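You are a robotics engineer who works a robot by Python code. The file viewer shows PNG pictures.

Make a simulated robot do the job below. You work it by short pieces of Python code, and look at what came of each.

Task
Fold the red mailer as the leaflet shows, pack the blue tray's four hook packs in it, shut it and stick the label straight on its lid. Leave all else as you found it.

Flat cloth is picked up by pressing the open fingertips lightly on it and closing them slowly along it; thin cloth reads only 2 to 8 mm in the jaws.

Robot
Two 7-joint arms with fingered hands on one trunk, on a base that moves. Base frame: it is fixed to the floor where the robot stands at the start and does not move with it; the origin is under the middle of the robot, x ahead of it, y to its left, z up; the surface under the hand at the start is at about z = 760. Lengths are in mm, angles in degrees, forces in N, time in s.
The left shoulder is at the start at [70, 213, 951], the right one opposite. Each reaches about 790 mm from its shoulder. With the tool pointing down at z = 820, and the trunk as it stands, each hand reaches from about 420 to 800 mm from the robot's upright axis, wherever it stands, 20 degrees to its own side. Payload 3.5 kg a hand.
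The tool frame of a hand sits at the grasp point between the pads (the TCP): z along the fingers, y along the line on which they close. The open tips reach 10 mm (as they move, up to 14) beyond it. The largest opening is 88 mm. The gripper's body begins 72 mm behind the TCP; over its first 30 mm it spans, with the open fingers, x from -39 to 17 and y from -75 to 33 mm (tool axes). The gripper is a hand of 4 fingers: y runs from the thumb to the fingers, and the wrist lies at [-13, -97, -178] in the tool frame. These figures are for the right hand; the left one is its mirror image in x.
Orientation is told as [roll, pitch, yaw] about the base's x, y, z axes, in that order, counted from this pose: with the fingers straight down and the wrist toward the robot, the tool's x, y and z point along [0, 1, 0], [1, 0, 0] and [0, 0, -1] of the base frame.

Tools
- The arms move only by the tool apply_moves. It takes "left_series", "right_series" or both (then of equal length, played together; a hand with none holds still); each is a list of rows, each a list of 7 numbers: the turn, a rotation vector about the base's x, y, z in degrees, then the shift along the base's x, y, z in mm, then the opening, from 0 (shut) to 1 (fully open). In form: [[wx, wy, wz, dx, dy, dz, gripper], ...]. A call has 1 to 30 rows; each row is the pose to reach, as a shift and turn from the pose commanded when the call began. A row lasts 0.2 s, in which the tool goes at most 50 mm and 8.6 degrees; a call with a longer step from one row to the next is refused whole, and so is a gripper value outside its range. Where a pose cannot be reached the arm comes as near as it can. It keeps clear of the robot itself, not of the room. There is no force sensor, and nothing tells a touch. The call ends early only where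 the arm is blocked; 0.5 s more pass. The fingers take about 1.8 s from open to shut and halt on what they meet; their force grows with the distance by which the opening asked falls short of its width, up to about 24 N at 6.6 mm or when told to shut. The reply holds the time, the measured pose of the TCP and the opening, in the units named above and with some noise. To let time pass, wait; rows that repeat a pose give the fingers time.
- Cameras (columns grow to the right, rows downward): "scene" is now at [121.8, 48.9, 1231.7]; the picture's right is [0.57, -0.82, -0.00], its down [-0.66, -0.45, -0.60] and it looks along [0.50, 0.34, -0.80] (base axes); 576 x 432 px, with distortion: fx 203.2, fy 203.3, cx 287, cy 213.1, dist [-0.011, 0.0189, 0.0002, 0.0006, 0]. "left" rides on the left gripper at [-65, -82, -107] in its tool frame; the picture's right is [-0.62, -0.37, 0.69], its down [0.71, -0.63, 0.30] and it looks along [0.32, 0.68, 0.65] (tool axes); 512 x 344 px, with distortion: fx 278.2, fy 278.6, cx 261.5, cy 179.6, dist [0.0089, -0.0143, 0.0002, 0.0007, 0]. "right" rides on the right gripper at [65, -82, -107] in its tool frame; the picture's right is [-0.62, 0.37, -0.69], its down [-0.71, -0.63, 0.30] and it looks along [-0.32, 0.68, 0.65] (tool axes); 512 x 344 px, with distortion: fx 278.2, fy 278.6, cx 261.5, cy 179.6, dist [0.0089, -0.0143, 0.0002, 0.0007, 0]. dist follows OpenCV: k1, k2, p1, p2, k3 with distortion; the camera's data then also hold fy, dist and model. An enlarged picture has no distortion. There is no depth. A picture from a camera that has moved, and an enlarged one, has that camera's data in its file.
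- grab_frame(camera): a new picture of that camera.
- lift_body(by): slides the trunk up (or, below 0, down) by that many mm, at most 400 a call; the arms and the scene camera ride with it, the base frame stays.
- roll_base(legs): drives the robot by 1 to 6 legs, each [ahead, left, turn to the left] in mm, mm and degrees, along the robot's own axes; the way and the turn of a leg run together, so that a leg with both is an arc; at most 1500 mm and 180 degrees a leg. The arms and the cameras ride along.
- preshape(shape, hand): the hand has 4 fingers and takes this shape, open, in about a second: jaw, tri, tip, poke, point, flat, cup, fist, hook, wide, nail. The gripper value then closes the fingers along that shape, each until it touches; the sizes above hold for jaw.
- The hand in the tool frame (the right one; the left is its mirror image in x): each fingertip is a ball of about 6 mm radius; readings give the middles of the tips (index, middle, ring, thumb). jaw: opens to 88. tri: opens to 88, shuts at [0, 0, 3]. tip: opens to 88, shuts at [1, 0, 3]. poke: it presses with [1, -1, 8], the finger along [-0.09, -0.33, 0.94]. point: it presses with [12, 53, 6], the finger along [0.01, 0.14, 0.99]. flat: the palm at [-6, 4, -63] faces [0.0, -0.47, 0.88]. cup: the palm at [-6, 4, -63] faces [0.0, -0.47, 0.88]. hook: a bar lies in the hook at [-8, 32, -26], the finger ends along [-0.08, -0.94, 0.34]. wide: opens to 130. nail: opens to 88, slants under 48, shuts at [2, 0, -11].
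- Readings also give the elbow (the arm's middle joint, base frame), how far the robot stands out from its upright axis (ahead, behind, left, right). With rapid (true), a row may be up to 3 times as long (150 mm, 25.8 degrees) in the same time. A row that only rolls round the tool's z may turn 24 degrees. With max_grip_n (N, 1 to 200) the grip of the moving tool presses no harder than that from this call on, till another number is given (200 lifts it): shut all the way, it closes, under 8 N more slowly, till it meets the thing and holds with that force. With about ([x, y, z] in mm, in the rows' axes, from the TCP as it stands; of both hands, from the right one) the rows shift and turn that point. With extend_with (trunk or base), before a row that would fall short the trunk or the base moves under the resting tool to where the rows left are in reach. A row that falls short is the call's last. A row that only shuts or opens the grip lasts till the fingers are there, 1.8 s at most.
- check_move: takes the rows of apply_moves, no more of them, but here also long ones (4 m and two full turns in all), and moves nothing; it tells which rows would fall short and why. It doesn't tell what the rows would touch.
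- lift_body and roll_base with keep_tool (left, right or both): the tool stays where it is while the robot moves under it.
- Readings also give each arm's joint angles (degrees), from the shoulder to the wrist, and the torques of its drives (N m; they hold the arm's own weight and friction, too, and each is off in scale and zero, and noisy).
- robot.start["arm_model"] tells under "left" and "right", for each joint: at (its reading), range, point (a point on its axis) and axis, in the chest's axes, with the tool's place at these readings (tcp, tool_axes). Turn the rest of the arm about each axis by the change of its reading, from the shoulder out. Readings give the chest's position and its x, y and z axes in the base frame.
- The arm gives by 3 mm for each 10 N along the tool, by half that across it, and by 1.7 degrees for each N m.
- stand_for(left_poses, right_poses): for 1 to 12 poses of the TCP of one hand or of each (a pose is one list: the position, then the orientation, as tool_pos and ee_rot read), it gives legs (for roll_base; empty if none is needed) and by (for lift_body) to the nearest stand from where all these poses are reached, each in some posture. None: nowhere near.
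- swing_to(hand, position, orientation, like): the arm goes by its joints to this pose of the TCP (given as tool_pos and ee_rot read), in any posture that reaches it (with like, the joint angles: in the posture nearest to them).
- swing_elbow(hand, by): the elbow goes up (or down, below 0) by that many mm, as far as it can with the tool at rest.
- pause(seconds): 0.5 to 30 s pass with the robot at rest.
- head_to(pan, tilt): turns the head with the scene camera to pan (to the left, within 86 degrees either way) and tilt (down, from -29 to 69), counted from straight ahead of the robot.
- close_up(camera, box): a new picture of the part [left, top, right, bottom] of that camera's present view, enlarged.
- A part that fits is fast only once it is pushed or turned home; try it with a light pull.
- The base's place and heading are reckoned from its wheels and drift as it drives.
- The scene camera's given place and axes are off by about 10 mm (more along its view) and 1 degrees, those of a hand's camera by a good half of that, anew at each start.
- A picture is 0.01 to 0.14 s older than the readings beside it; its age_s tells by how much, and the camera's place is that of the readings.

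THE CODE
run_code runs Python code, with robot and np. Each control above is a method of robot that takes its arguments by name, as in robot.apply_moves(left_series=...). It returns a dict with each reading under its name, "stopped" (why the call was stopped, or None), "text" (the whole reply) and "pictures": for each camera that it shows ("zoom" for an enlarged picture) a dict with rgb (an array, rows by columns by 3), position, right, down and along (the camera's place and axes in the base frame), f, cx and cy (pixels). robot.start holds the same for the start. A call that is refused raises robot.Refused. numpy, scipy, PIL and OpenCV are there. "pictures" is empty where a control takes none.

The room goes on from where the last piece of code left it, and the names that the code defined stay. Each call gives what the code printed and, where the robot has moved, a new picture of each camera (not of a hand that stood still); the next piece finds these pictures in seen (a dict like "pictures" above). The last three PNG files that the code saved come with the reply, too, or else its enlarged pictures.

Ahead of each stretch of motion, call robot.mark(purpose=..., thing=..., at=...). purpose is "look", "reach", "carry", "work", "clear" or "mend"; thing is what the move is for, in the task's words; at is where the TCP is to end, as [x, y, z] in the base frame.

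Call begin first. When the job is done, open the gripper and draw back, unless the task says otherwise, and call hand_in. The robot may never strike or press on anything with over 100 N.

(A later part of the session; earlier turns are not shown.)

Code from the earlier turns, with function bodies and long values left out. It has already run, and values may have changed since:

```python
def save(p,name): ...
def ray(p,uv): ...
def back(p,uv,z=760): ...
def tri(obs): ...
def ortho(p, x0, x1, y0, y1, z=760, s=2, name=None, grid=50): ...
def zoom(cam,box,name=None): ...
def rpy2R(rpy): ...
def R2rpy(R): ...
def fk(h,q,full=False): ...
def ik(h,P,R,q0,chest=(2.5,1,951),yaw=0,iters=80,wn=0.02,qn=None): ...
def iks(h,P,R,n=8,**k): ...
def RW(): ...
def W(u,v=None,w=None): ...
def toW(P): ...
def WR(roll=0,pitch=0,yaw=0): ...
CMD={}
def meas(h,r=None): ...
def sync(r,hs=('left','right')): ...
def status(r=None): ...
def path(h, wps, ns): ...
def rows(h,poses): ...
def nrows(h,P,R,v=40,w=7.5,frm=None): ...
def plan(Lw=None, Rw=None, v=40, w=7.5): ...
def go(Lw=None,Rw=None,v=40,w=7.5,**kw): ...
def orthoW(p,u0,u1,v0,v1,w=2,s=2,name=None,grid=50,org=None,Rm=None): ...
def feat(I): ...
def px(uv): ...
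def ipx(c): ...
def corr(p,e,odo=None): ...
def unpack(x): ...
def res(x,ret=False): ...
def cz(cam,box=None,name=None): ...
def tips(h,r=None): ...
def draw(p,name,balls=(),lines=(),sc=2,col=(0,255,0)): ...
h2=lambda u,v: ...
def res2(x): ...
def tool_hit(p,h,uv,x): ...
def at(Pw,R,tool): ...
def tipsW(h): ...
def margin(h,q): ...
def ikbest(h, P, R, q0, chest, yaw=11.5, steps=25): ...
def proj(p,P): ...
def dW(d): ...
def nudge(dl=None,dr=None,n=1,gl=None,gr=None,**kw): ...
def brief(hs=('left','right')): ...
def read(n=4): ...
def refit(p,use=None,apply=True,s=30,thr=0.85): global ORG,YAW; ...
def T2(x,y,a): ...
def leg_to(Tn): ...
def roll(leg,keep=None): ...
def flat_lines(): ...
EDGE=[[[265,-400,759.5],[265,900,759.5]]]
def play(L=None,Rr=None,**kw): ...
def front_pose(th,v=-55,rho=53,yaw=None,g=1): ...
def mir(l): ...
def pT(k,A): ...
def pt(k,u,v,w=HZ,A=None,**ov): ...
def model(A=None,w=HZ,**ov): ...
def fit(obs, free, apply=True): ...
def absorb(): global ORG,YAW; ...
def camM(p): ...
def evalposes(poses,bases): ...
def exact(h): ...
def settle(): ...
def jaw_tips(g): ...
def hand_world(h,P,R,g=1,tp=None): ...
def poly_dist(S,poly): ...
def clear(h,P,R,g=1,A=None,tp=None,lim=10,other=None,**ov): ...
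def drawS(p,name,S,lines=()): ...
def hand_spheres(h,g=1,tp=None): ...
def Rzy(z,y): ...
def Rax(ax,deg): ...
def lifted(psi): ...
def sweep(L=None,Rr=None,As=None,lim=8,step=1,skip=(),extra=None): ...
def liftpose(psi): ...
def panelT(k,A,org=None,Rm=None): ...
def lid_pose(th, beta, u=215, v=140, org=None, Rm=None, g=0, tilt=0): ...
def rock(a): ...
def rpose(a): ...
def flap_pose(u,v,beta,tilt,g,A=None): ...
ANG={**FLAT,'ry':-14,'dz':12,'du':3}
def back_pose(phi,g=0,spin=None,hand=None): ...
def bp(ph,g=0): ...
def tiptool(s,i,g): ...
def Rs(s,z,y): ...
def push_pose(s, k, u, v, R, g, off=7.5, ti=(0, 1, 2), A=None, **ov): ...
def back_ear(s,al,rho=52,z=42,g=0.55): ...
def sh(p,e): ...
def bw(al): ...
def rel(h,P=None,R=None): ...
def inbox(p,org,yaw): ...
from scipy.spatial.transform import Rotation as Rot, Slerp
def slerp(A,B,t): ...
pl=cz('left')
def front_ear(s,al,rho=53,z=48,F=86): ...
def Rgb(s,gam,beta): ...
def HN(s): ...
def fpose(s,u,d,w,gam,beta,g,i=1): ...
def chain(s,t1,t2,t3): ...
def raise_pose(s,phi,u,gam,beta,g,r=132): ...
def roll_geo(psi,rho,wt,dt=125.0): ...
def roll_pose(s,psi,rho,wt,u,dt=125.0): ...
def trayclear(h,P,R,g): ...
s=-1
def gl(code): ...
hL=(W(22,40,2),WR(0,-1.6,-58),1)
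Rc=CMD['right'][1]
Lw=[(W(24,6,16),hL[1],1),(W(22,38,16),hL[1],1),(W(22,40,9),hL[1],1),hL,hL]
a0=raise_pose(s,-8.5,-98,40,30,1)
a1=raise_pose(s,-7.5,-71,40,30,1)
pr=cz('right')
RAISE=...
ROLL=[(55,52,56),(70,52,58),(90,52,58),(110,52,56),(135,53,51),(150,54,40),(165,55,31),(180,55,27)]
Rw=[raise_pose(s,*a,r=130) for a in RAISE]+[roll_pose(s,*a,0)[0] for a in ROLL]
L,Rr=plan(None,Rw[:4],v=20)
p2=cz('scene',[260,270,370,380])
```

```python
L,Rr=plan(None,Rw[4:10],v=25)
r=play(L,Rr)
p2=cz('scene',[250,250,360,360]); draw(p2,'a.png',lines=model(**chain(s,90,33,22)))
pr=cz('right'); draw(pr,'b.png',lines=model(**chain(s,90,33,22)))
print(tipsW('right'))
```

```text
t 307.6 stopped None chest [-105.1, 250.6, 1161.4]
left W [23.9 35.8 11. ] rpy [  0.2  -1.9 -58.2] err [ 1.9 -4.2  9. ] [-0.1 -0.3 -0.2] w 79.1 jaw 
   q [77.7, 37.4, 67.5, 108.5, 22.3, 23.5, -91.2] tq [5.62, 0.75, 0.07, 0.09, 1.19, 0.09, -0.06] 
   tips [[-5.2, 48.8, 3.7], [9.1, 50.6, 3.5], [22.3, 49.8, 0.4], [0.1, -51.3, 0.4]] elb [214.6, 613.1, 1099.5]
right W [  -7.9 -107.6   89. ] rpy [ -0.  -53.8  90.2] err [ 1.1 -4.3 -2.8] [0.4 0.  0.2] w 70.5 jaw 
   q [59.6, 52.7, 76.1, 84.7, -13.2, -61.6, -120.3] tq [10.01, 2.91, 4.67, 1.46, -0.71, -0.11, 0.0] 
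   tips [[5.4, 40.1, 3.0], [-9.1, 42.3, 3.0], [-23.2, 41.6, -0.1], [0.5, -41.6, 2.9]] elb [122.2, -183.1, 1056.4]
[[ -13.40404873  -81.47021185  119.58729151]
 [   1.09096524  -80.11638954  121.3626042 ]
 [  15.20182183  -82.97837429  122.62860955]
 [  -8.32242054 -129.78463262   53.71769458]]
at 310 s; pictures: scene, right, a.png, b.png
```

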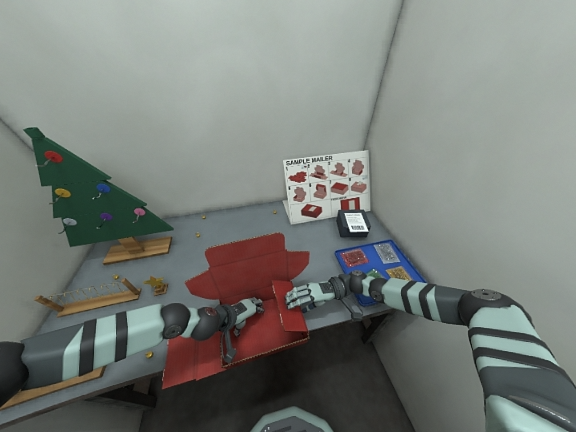

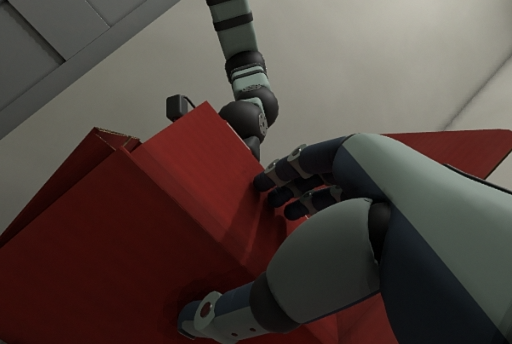

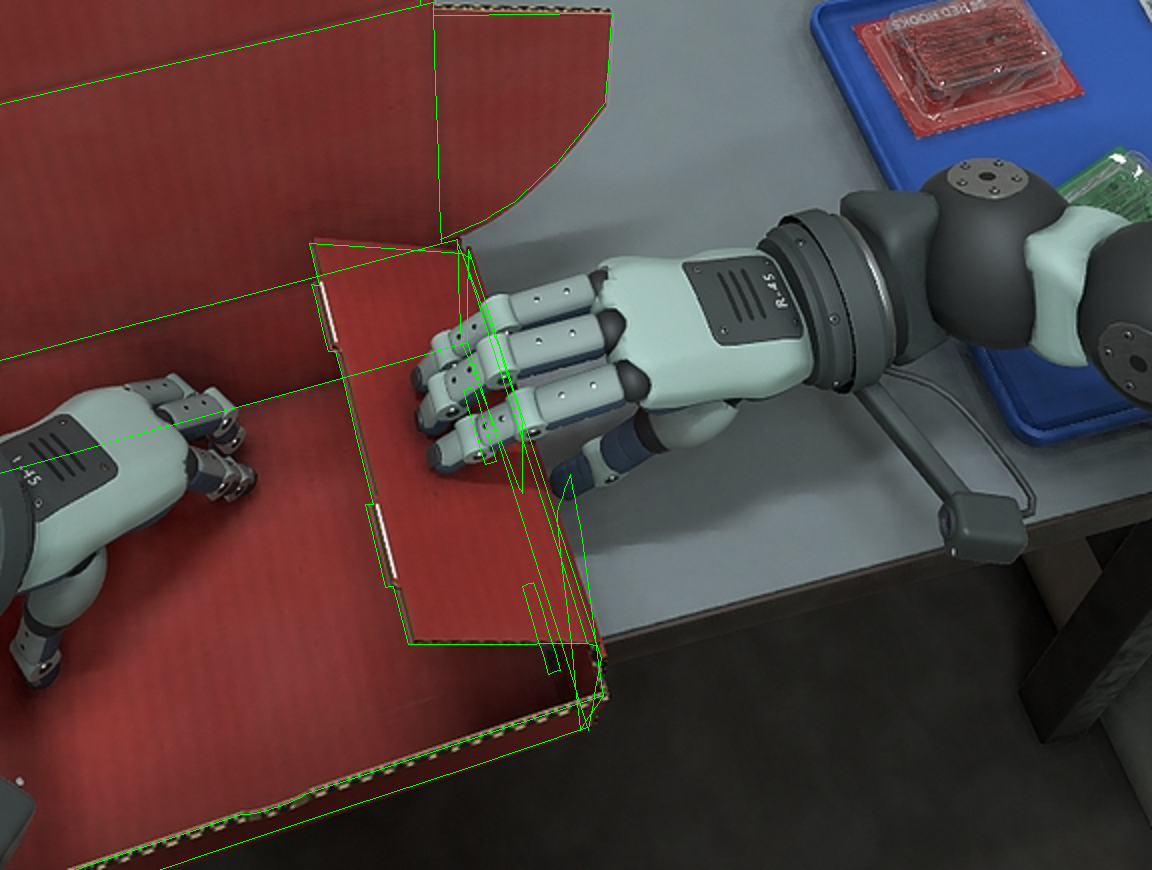

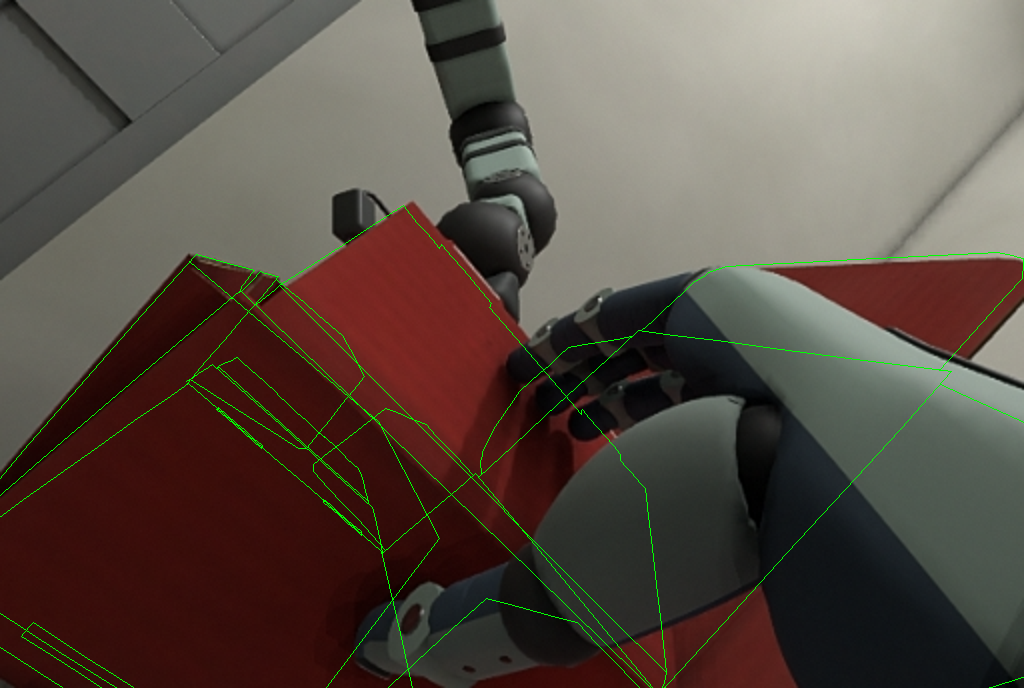

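```python
ANG.update(chain(s,90,33,22)); ANG['FR']=90; ANG['BR']=90
offR=dW(0,3.5,2) if True else 0
def sh(o,d): return (o[0]+d,o[1],o[2])
Rw=[sh(roll_pose(s,*a,0)[0],offR) for a in [(70,52,58),(90,52,58),(110,52,56),(123,53,54),(135,53,50),(150,54,40)]]
L,Rr=plan(None,Rw,v=14,w=6); print(len(Rr))
r=play(L,Rr)
A_=chain(s,90,90,60)
p2=cz('scene',[260,275,340,355]); draw(p2,'a.png',lines=model(**A_))
pl=cz('left'); draw(pl,'b.png',lines=model(**A_))
print(tipsW('right'))
```

```text
Traceback (most recent call last):
  File "code124", line 2, in <module>
    offR=dW(0,3.5,2) if True else 0
         ~~^^^^^^^^^
TypeError: dW() takes 1 positional argument but 3 were given
at 310 s; pictures: none, as the robot has not moved
```

```python
offR=RW()@np.array([0,3.5,2.])
def sh(o,d): return (o[0]+d,o[1],o[2])
Rw=[sh(roll_pose(s,*a,0)[0],offR) for a in [(70,52,58),(90,52,58),(110,52,56),(123,53,54),(135,53,50),(150,54,40)]]
L,Rr=plan(None,Rw,v=14,w=6); print(len(Rr))
r=play(L,Rr)
A_=chain(s,90,90,60)
p2=cz('scene',[260,275,340,355]); draw(p2,'a.png',lines=model(**A_))
pl=cz('left'); draw(pl,'b.png',lines=model(**A_))
print(tipsW('right'))
```

```text
12
t 314.5 stopped None chest [-104.6, 250.9, 1155.1]
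left W [23.8 35.9 11. ] rpy [  0.1  -1.9 -58.2] err [ 1.8 -4.1  9. ] [-0.2 -0.2 -0.2] w 79.1 jaw 
   q [78.4, 37.6, 67.8, 109.3, 23.3, 23.5, -90.3] tq [5.61, 0.86, -0.29, -0.04, 1.37, -0.04, -0.07] 
   tips [[-5.2, 48.8, 3.7], [9.1, 50.6, 3.5], [22.3, 49.8, 0.4], [-0.1, -50.3, 0.5]] elb [214.8, 616.5, 1096.5]
right W [  -6.7 -100.2   45.1] rpy [-0.5  2.3 90. ] err [ 2.3 -3.2 -0.3] [ 0.1 -0.5  0. ] w 36.1 jaw 
   q [94.2, 40.2, 58.1, 105.8, 30.5, -12.4, -118.3] tq [10.36, -0.41, 4.67, -0.48, -0.61, -0.12, -0.01] 
   tips [[4.7, 23.1, 2.9], [-8.6, 24.1, 3.0], [-23.4, 22.1, 0.3], [-0.2, -24.4, 2.8]] elb [196.2, -140.8, 1160.7]
[[ -11.36668211  -77.23775938   41.23442051]
 [   1.93341578  -76.23435702   41.2103425 ]
 [  16.70979502  -78.1152524    44.11737691]
 [  -6.45502791 -124.69244994   43.28332186]]
at 317 s; pictures: scene, right, a.png, b.png
```

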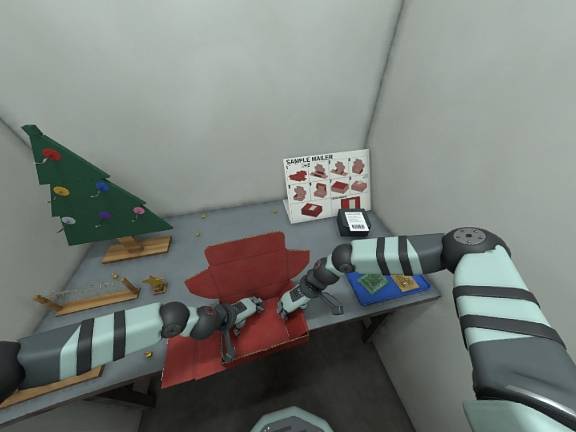

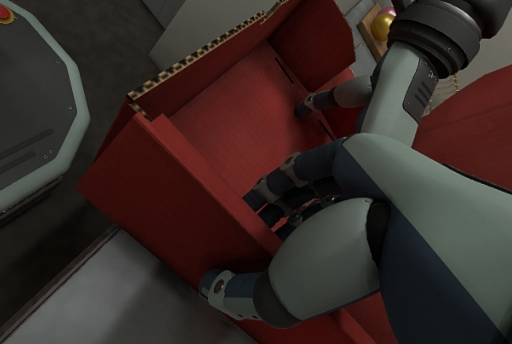

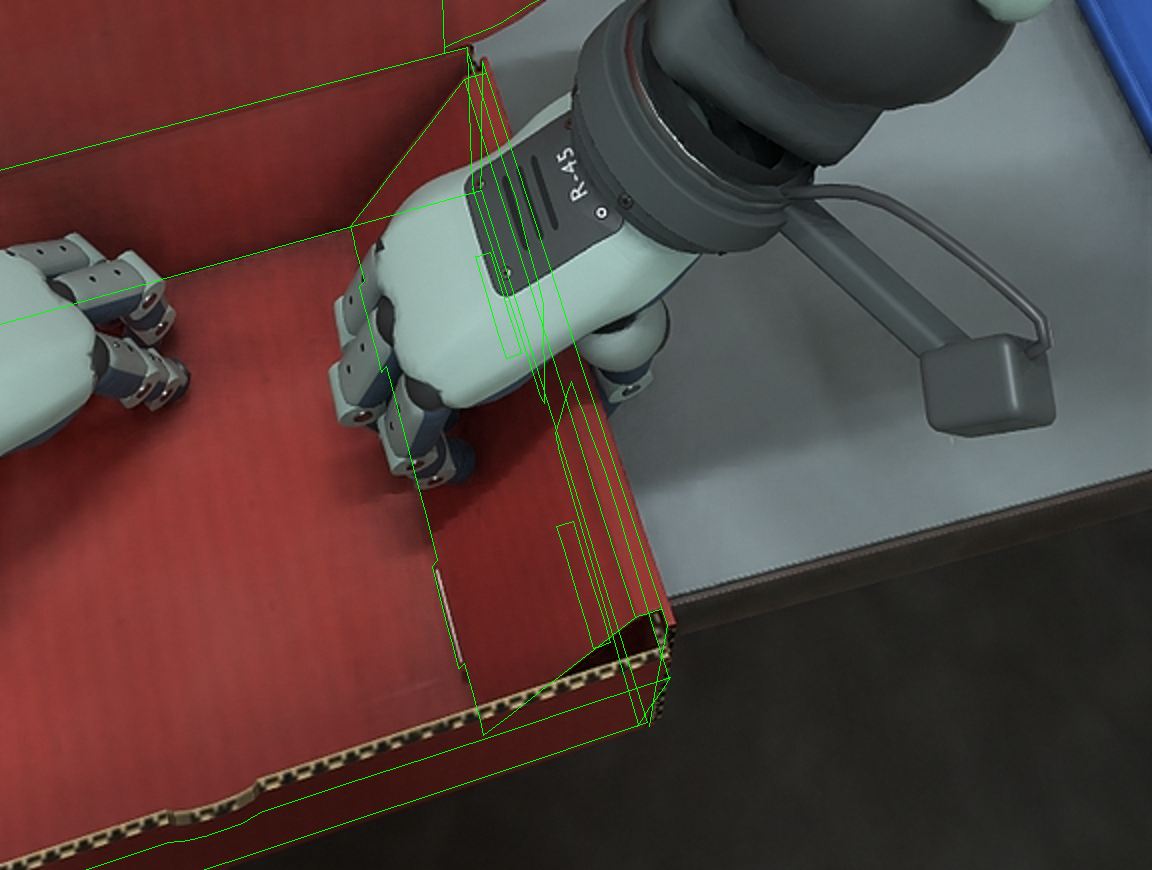

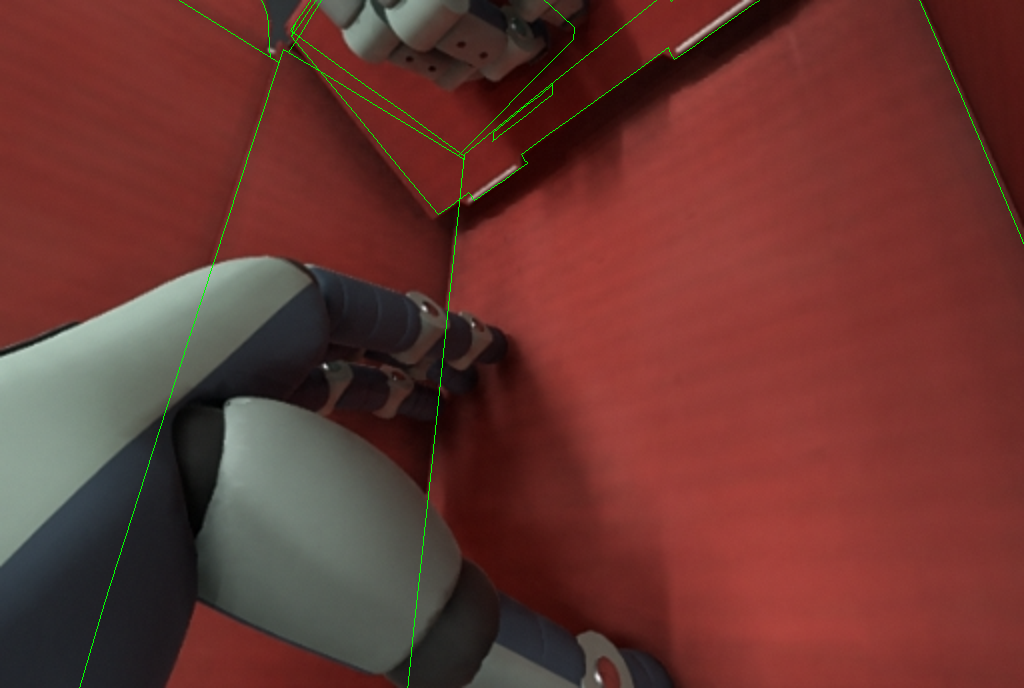

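```python
offR=RW()@np.array([0,3.0,1.])
Rw=[sh(roll_pose(s,*a,0)[0],offR) for a in [(158,54.5,35),(165,55,31),(172,55,29),(180,55,27.5)]]
Rw.append((Rw[-1][0],Rw[-1][1],0.0))
L,Rr=plan(None,Rw,v=10,w=6); print(len(Rr))
r=play(L,Rr,max_grip_n=200)
A_=chain(s,90,90,90)
p2=cz('scene',[260,275,340,355]); draw(p2,'a.png')
pl=cz('left',[170,0,400,140]); draw(pl,'b.png')
print(tipsW('right'))
```

```text
5
t 319.7 stopped None chest [-107.3, 251.8, 1157.5]
left W [23.8 37.1 11.5] rpy [  0.1  -1.8 -58.1] err [ 1.8 -2.9  9.5] [-0.1 -0.2 -0.1] w 79.0 jaw 
   q [78.5, 37.4, 67.8, 109.0, 23.6, 23.4, -90.1] tq [5.46, 1.09, -0.02, 0.28, 1.43, -0.09, -0.1] 
   tips [[-5.2, 48.8, 3.7], [9.1, 50.6, 3.5], [22.3, 49.8, 0.4], [-0.1, -50.3, 0.5]] elb [215.1, 611.3, 1094.4]
right W [  -6.  -109.2   38.2] rpy [-0.5  3.2 90.1] err [3.  1.1 6.9] [ 0.7 -0.5  0.1] w 22.9 jaw 
   q [93.9, 40.3, 56.9, 104.7, 30.3, -12.7, -119.6] tq [7.63, 0.44, 0.74, -2.1, 0.96, 0.77, -0.05] 
   tips [[3.8, 14.9, 2.1], [-8.9, 16.8, 1.8], [-22.9, 15.1, 0.4], [-0.2, -14.7, 1.2]] elb [197.3, -141.0, 1156.4]
[[  -9.78844859  -94.48904615   35.23850468]
 [   2.9045588   -92.54351846   35.54261884]
 [  16.89502633  -94.127738     37.15726024]
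 [  -5.73706921 -123.98261023   37.82423541]]
at 322 s; pictures: scene, right, a.png, b.png
```

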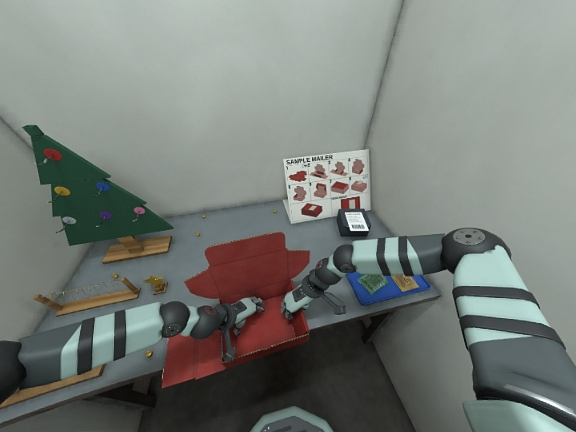

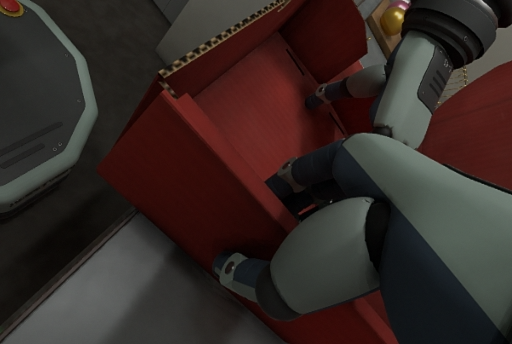

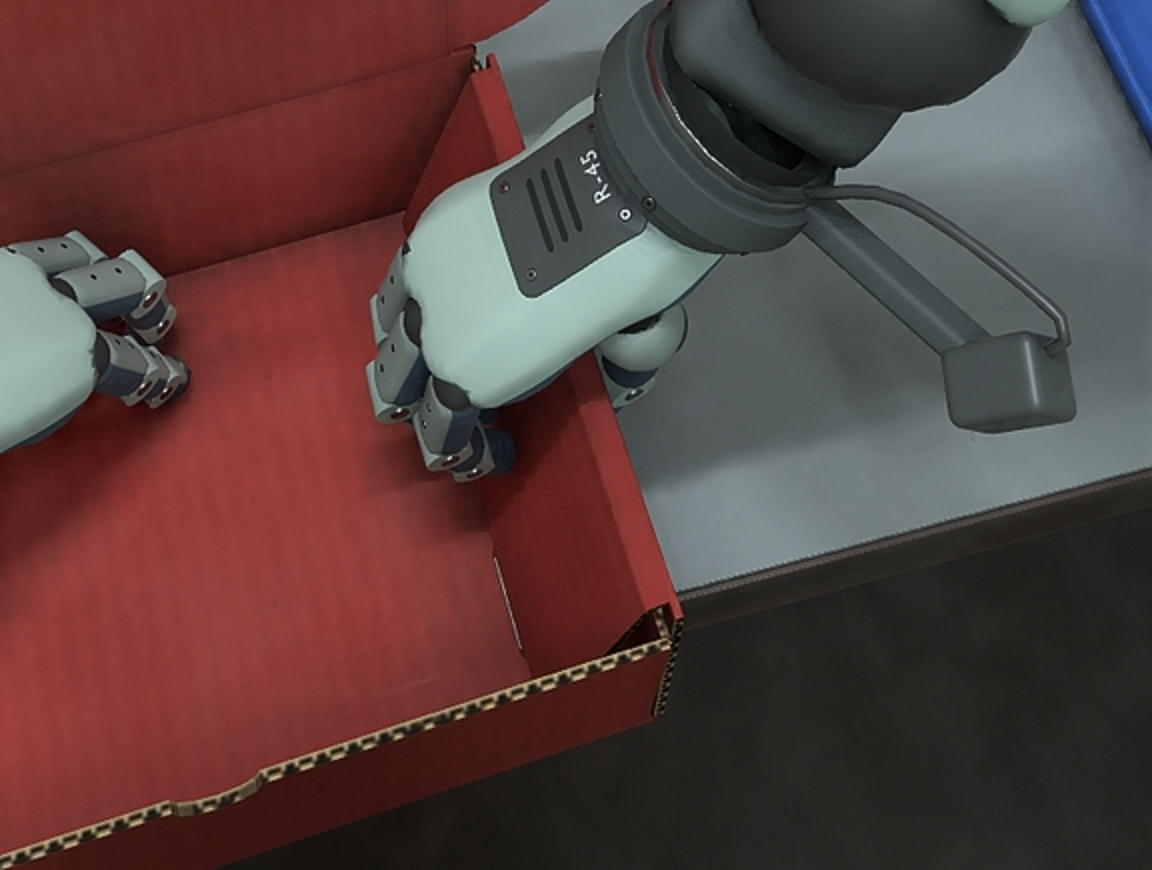

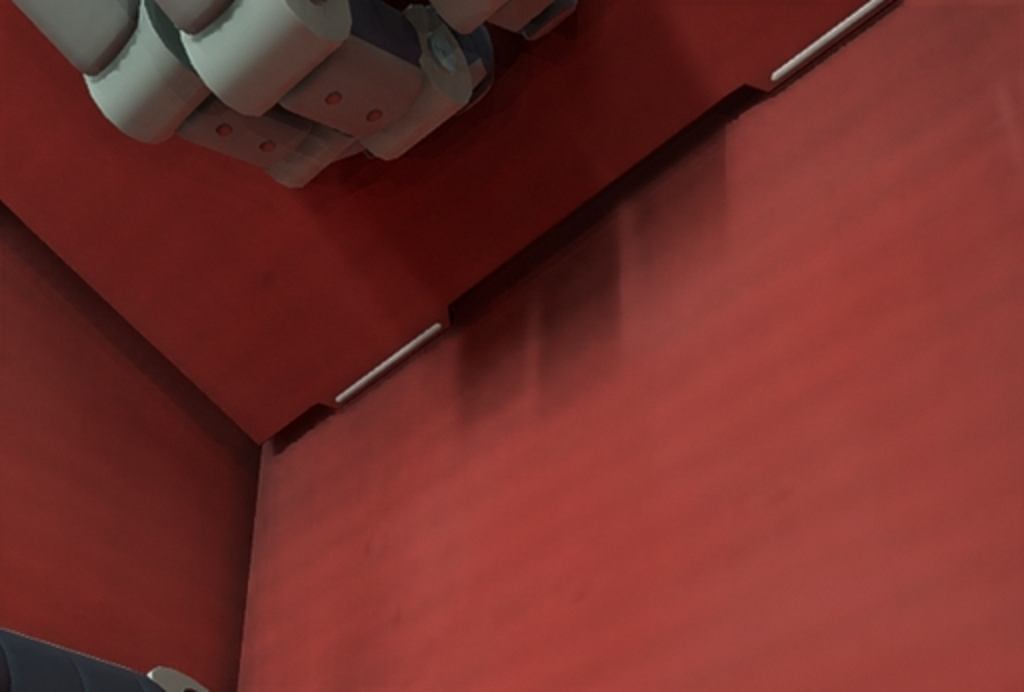

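```python
P,R,g=CMD['right']
Rw=[(P+np.array([0,0,5.]),R,0),(P+np.array([0,0,9.5]),R,0),(P+np.array([0,0,9.5]),R,0),(P+np.array([0,0,9.5]),R,0)]
L,Rr=plan(None,Rw,v=10,w=6)
r=play(L,Rr)
p2=cz('scene',[260,275,340,355]); draw(p2,'a.png')
pl=cz('left',[170,0,400,140]); draw(pl,'b.png')
print(tipsW('right'))
```

```text
t 324.7 stopped None chest [-104.6, 251.6, 1156.0]
left W [24.  36.7 11.4] rpy [  0.1  -2.  -58.3] err [ 2.  -3.3  9.4] [-0.3 -0.3 -0.3] w 79.0 jaw 
   q [78.6, 37.5, 67.8, 109.4, 23.6, 23.4, -90.2] tq [5.48, 1.31, 0.05, 0.05, 1.19, 0.23, -0.06] 
   tips [[-5.2, 48.8, 3.7], [9.1, 50.6, 3.5], [22.3, 49.8, 0.4], [-0.1, -50.3, 0.5]] elb [217.7, 614.6, 1095.2]
right W [  -6.2 -111.4   38.1] rpy [-0.1  3.5 90. ] err [ 2.8 -1.1 -2.7] [ 0.4 -0.1  0. ] w 18.4 jaw 
   q [94.6, 40.5, 56.7, 105.2, 30.8, -12.7, -119.0] tq [11.48, 0.87, 4.37, 0.45, -0.01, -0.43, 0.07] 
   tips [[4.8, 13.6, 2.7], [-9.0, 13.1, 1.5], [-23.3, 12.1, -1.3], [0.1, -12.5, 1.6]] elb [196.8, -142.5, 1156.7]
[[ -10.97136835  -98.02468944   34.56641806]
 [   2.82662942  -98.4453318    35.81874287]
 [  17.12194141  -99.26717756   38.69947623]
 [  -6.26633443 -124.00709404   37.26591929]]
at 327 s; pictures: scene, right, a.png, b.png
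```

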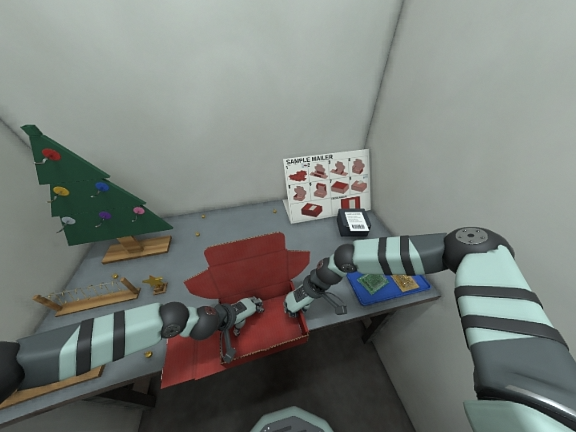

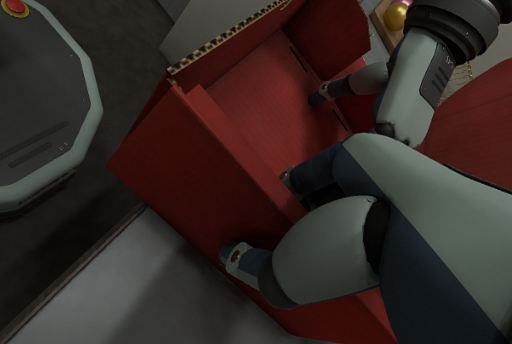

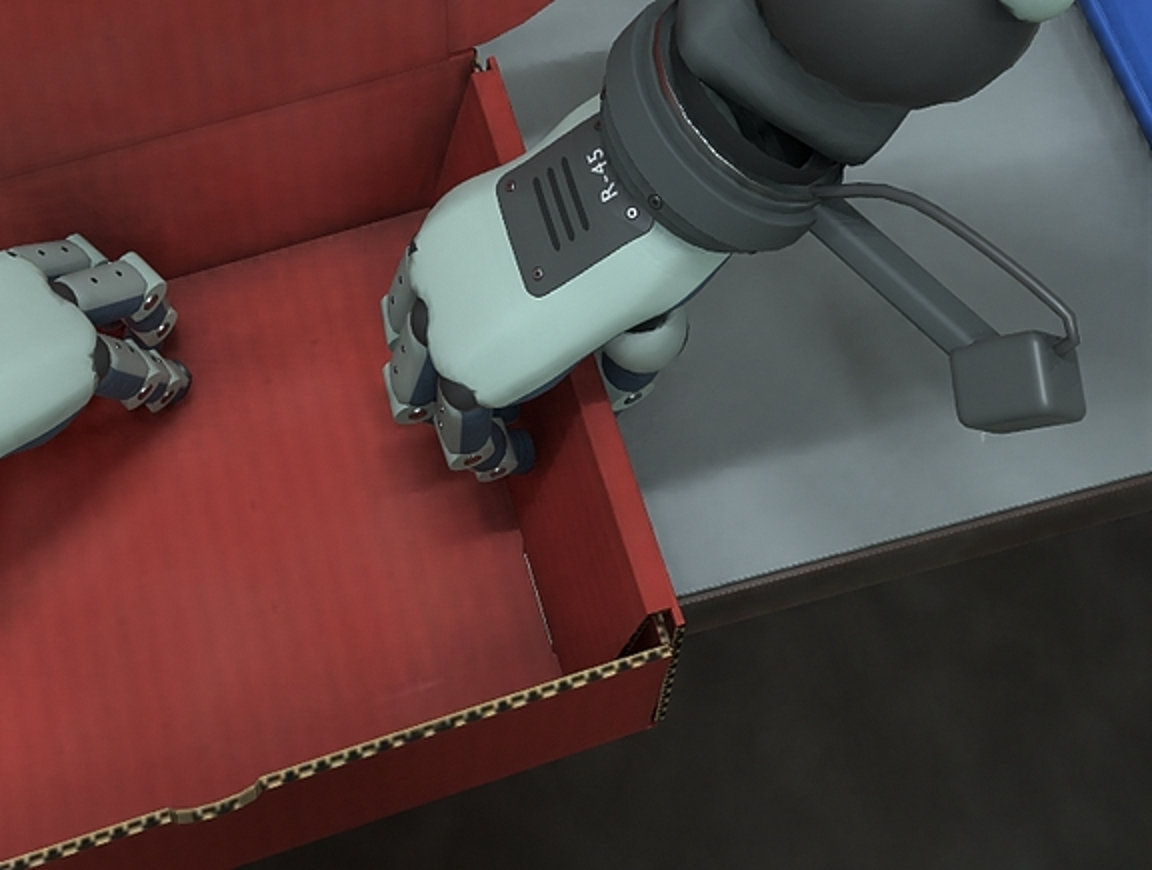

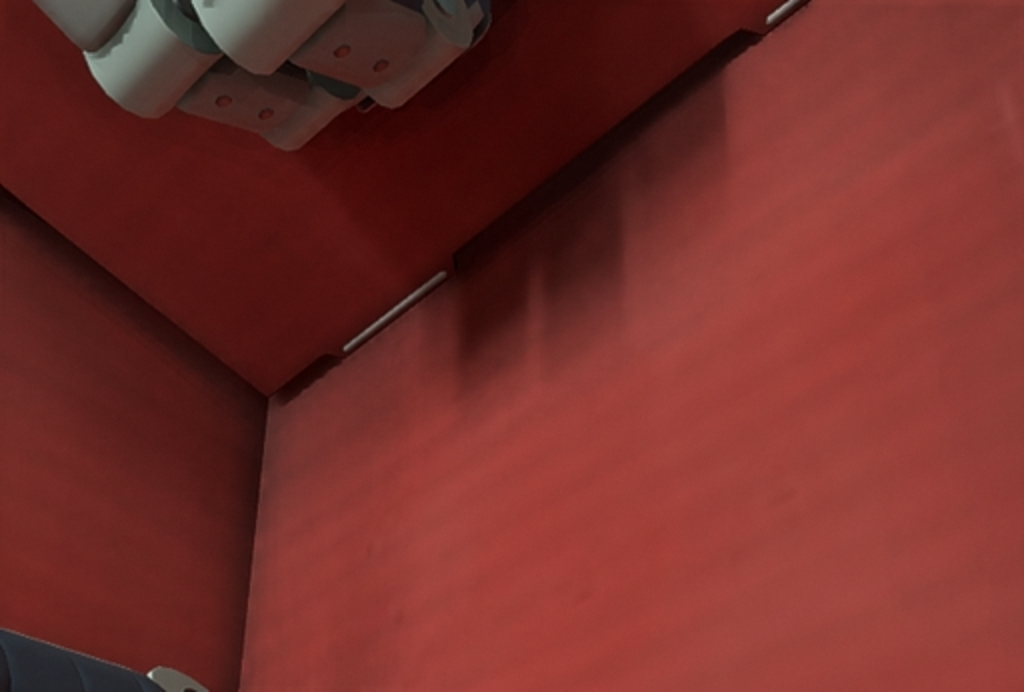

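```python
P,R,g=CMD['right']
th=P+R@np.array([0,-12.5,1.6])
Rw=[]
for b in [90,86.5,83,83,83]:
    Rn=Rgb(s,90,b); Rw.append((th-Rn@np.array([0,-12.5,1.6])+RW()@np.array([0,-1.0,-1.0]),Rn,0))
print(clear('right',Rw[-1][0]+RW()@np.array([2,-1.5,-2]),Rw[-1][1],0.1,**chain(s,89,75,104)))
L,Rr=plan(None,Rw,v=10,w=6)
r=play(L,Rr)
p2=cz('scene',[260,275,340,355]); draw(p2,'a.png')
pl=cz('left',[170,0,400,140]); draw(pl,'b.png')
print(tipsW('right'))
```

```text
{'FR:tip': 2, 'BR:tip': 4, 'SR:tip': -2, 'PR:finger': 9, 'IR:tip': 0, 'IR:finger': 9}
t 330.4 stopped None chest [-104.4, 251.6, 1155.8]
left W [24.1 37.  11.3] rpy [  0.1  -1.7 -58.4] err [ 2.1 -3.   9.3] [-0.  -0.1 -0.4] w 78.4 jaw 
   q [78.6, 37.5, 67.8, 109.3, 23.8, 23.3, -90.2] tq [5.89, -0.27, 0.06, 0.07, 1.2, 0.06, 0.11] 
   tips [[-5.2, 48.8, 3.7], [9.1, 50.6, 3.5], [22.3, 49.8, 0.4], [-0.8, -49.9, -0.2]] elb [217.7, 614.6, 1095.2]
right W [  -8.4 -112.5   40. ] rpy [ 0.1 -7.  89.7] err [ 0.6 -0.9 -2.1] [ 0.   0.1 -0.3] w 7.8 jaw 
   q [90.8, 46.3, 57.0, 103.3, 22.9, -20.3, -124.1] tq [12.24, -1.04, 6.85, 1.02, -1.37, -0.91, 0.16] 
   tips [[8.2, 5.5, 2.3], [-9.7, 6.3, 0.8], [-22.2, 8.7, -0.9], [-1.0, -9.7, 3.0]] elb [176.0, -161.3, 1141.7]
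[[ -16.59784559 -106.75794738   38.40163373]
 [   1.30757976 -106.23185564   39.95693766]
 [  13.8211919  -104.11640599   41.91509598]
 [  -7.47371302 -121.80289856   35.83850113]]
at 332 s; pictures: scene, right, a.png, b.png
```

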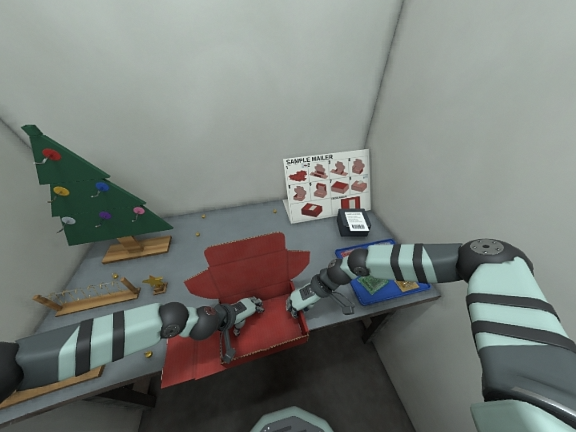

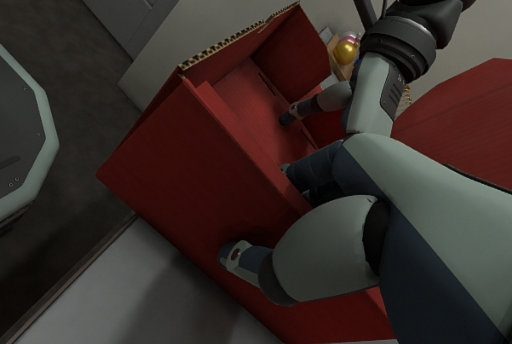

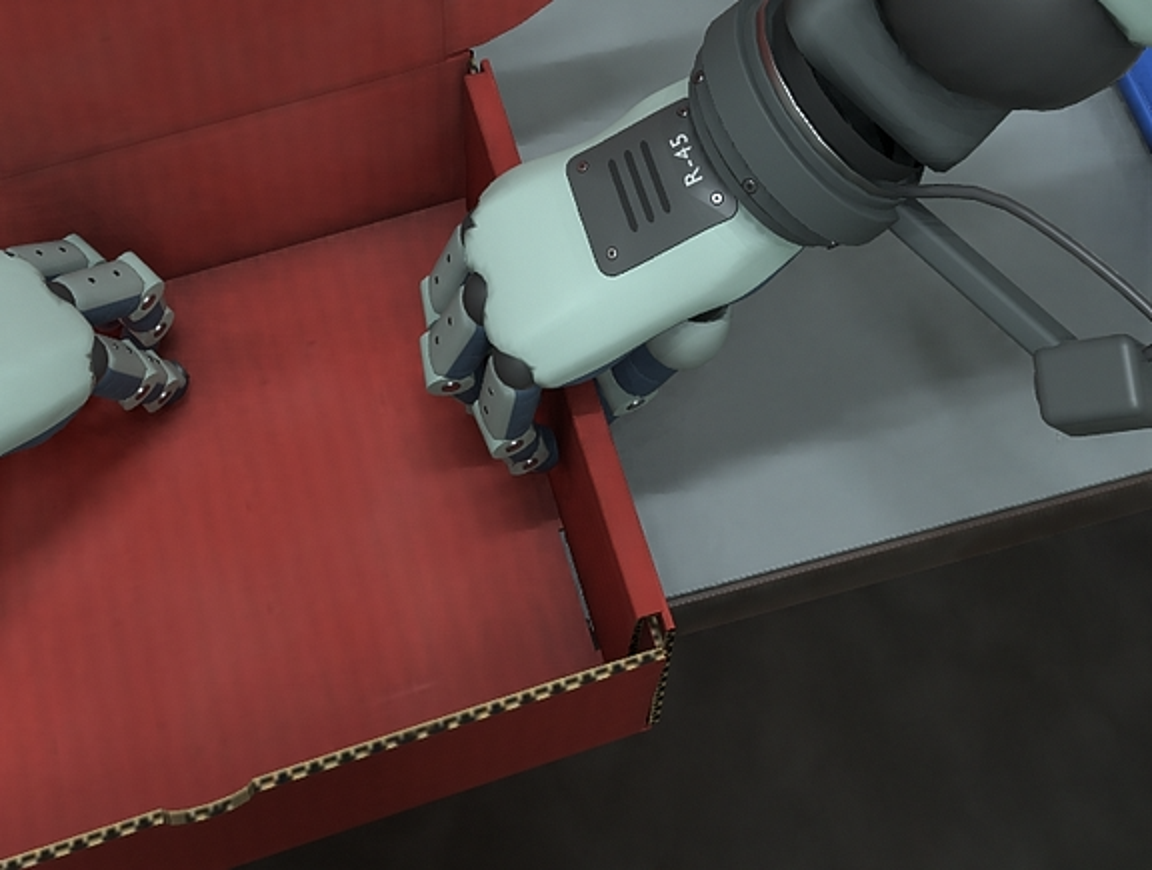

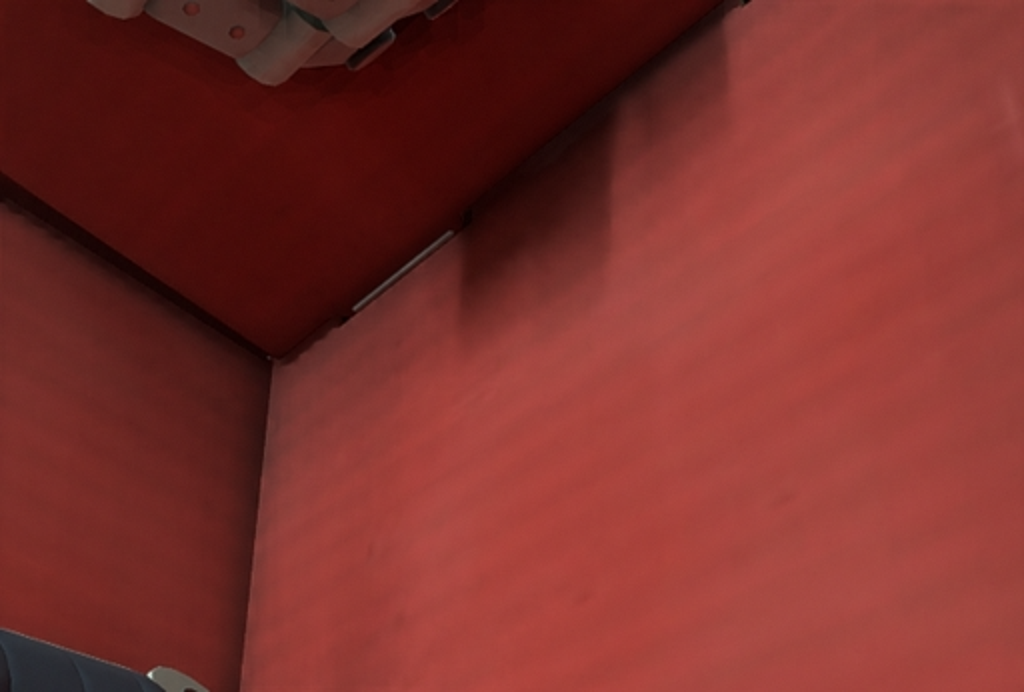

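```python
P,R,g=CMD['right']
th=P+R@np.array([0,-8,2])
Rw=[]
for b,dz in [(87,-2),(91,-4),(94,-6),(94,-6)]:
    Rn=Rgb(s,90,b); Rw.append((th-Rn@np.array([0,-8,2])+RW()@np.array([0,-1.0,dz]),Rn,0))
L,Rr=plan(None,Rw,v=10,w=6)
r=play(L,Rr)
p2=cz('scene',[275,290,335,350]); draw(p2,'a.png')
pl=cz('left',[200,0,400,120]); draw(pl,'b.png')
print(tipsW('right'))
```

```text
t 335.7 stopped None chest [-105.8, 251.6, 1156.9]
left W [23.4 37.6 11.4] rpy [  0.2  -1.6 -58.4] err [ 1.4 -2.4  9.4] [ 0.1 -0.2 -0.4] w 78.4 jaw 
   q [78.7, 37.3, 67.8, 109.0, 24.0, 23.1, -90.0] tq [6.04, 0.44, 0.11, 0.26, 1.1, -0.03, 0.09] 
   tips [[-5.2, 48.8, 3.7], [9.1, 50.6, 3.5], [22.3, 49.8, 0.4], [-0.1, -48.8, 0.5]] elb [214.1, 615.3, 1095.3]
right W [  -6.9 -112.6   38.5] rpy [-0.4  3.9 90.3] err [ 2.1 -0.3  3.9] [ 0.1 -0.4  0.3] w 8.2 jaw 
   q [95.2, 40.1, 55.4, 105.1, 30.0, -12.9, -119.2] tq [9.57, -0.82, 2.4, -1.36, 0.13, 0.63, 0.07] 
   tips [[3.9, 6.8, 0.6], [-9.4, 6.0, 0.0], [-23.0, 6.8, -1.5], [-0.1, -9.5, 2.3]] elb [195.7, -139.8, 1163.9]
[[ -10.85662183 -105.88117146   37.41173618]
 [   2.44279746 -106.55900752   38.15738014]
 [  16.02679838 -105.57760258   39.69418313]
 [  -6.75478079 -122.23482078   36.85222385]]
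at 338 s; pictures: scene, right, a.png, b.png
```

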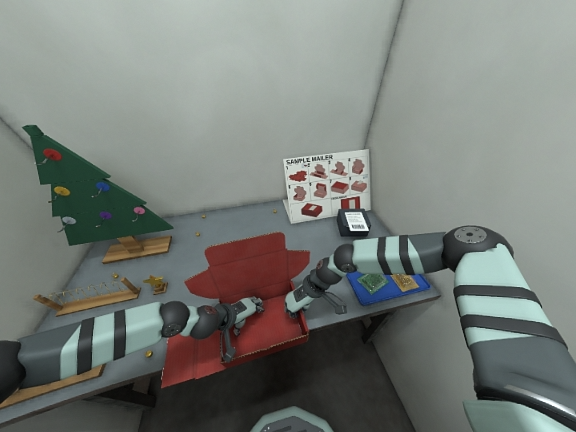

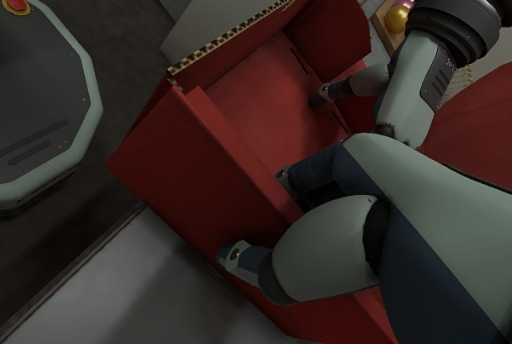

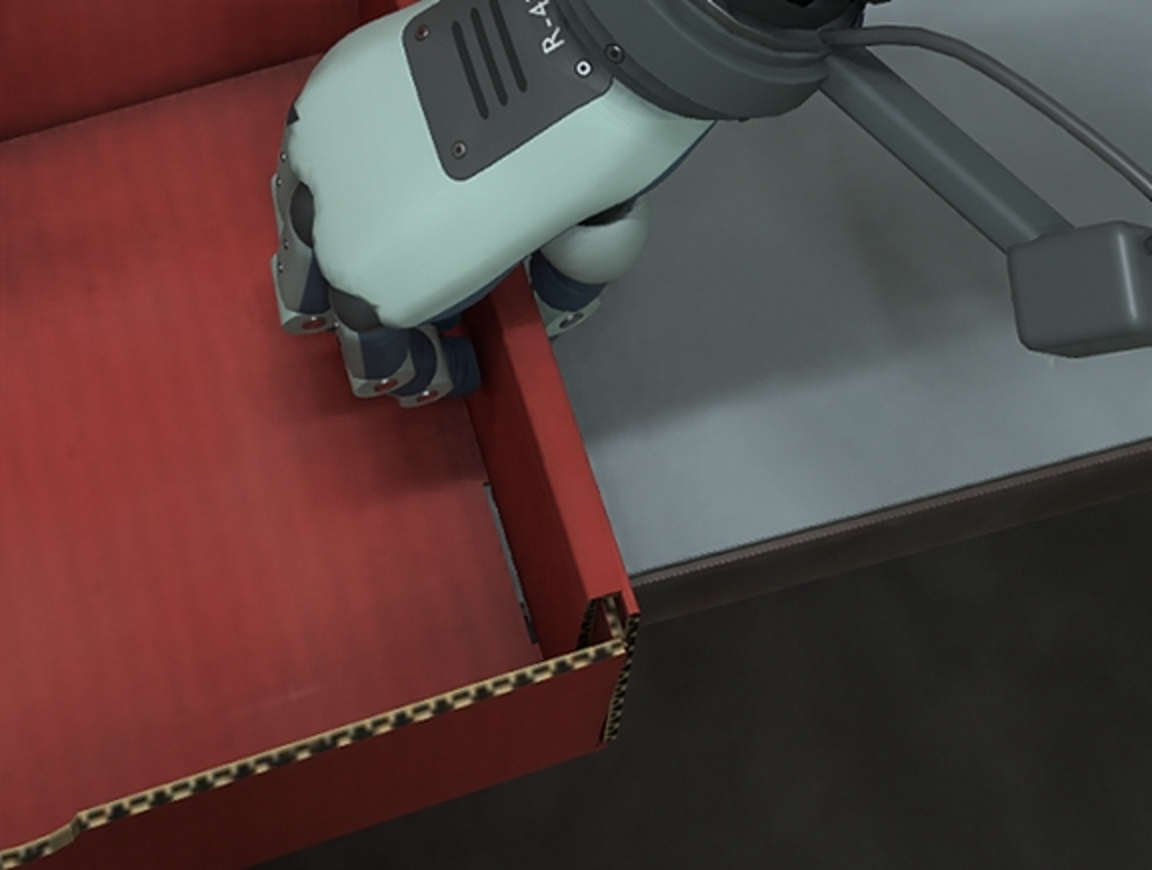

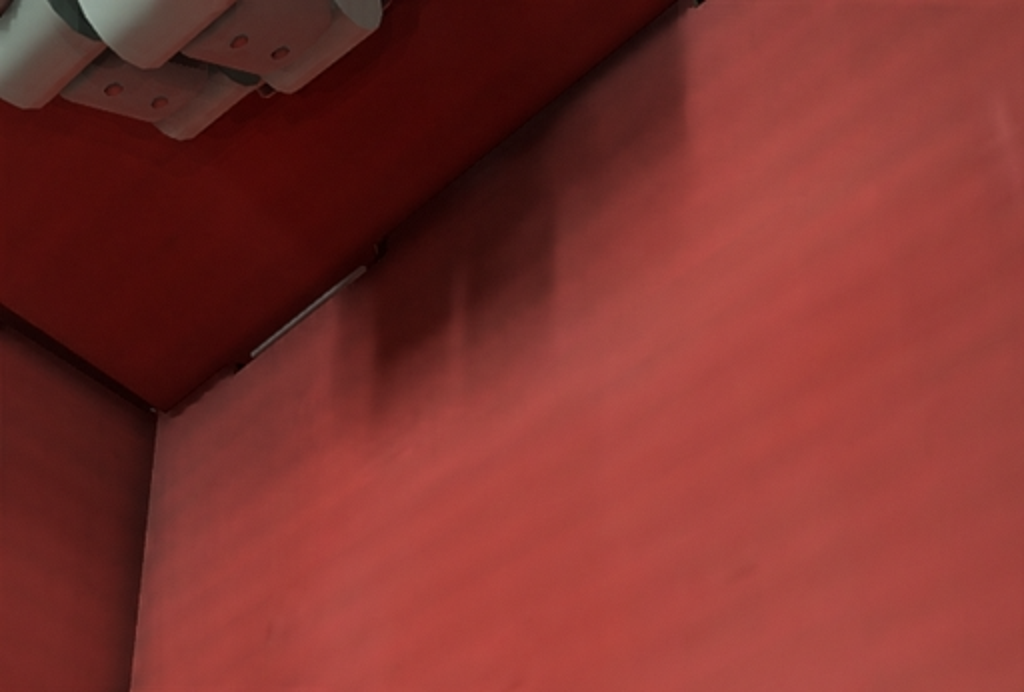

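```python
P,R,g=CMD['right']
Rw=[(P+RW()@np.array([0,1,2.]),R,0.1),(P+RW()@np.array([0,3,4.]),R,0.2),(P+RW()@np.array([0,5,5.]),R,0.3)]
L,Rr=plan(None,Rw,v=10,w=6)
robot.mark(purpose='clear',thing='right side wall of the mailer',at=[float(x) for x in Rw[-1][0]])
r=play(L,Rr)
p2=cz('scene',[270,275,350,355]); draw(p2,'a.png')
pl=cz('left',[200,0,400,120]); draw(pl,'b.png')
print(tipsW('right'))
```

```text
t 340.5 stopped None chest [-105.2, 252.9, 1155.1]
left W [23.9 37.2 11.4] rpy [  0.1  -1.7 -58.4] err [ 1.9 -2.8  9.4] [-0.  -0.1 -0.4] w 78.4 jaw 
   q [78.7, 37.5, 67.8, 109.3, 24.0, 23.3, -90.0] tq [5.37, 0.75, 0.26, 0.1, 0.98, 0.04, 0.02] 
   tips [[-5.2, 48.8, 3.7], [9.1, 50.6, 3.5], [22.3, 49.8, 0.4], [-1.7, -50.2, 0.6]] elb [213.8, 615.4, 1097.3]
right W [  -9.2 -108.1   38.1] rpy [-0.1  4.1 90.1] err [-0.2 -0.8 -1.5] [-0.1 -0.1  0.1] w 26.3 jaw 
   q [94.5, 40.1, 57.0, 105.6, 31.3, -12.0, -118.6] tq [11.61, -0.14, 5.68, -0.29, -0.64, -0.25, 0.04] 
   tips [[5.4, 18.8, 3.0], [-8.6, 18.7, 3.0], [-23.1, 19.4, -0.1], [-0.2, -19.4, 3.0]] elb [197.2, -140.5, 1158.0]
[[ -14.66282541  -89.57115574   33.7541296 ]
 [  -0.66267782  -89.64096742   33.78565141]
 [  13.83000469  -88.69012868   36.85290741]
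 [  -8.98613809 -127.66134355   36.4950808 ]]
at 342 s; pictures: scene, right, a.png, b.png
```

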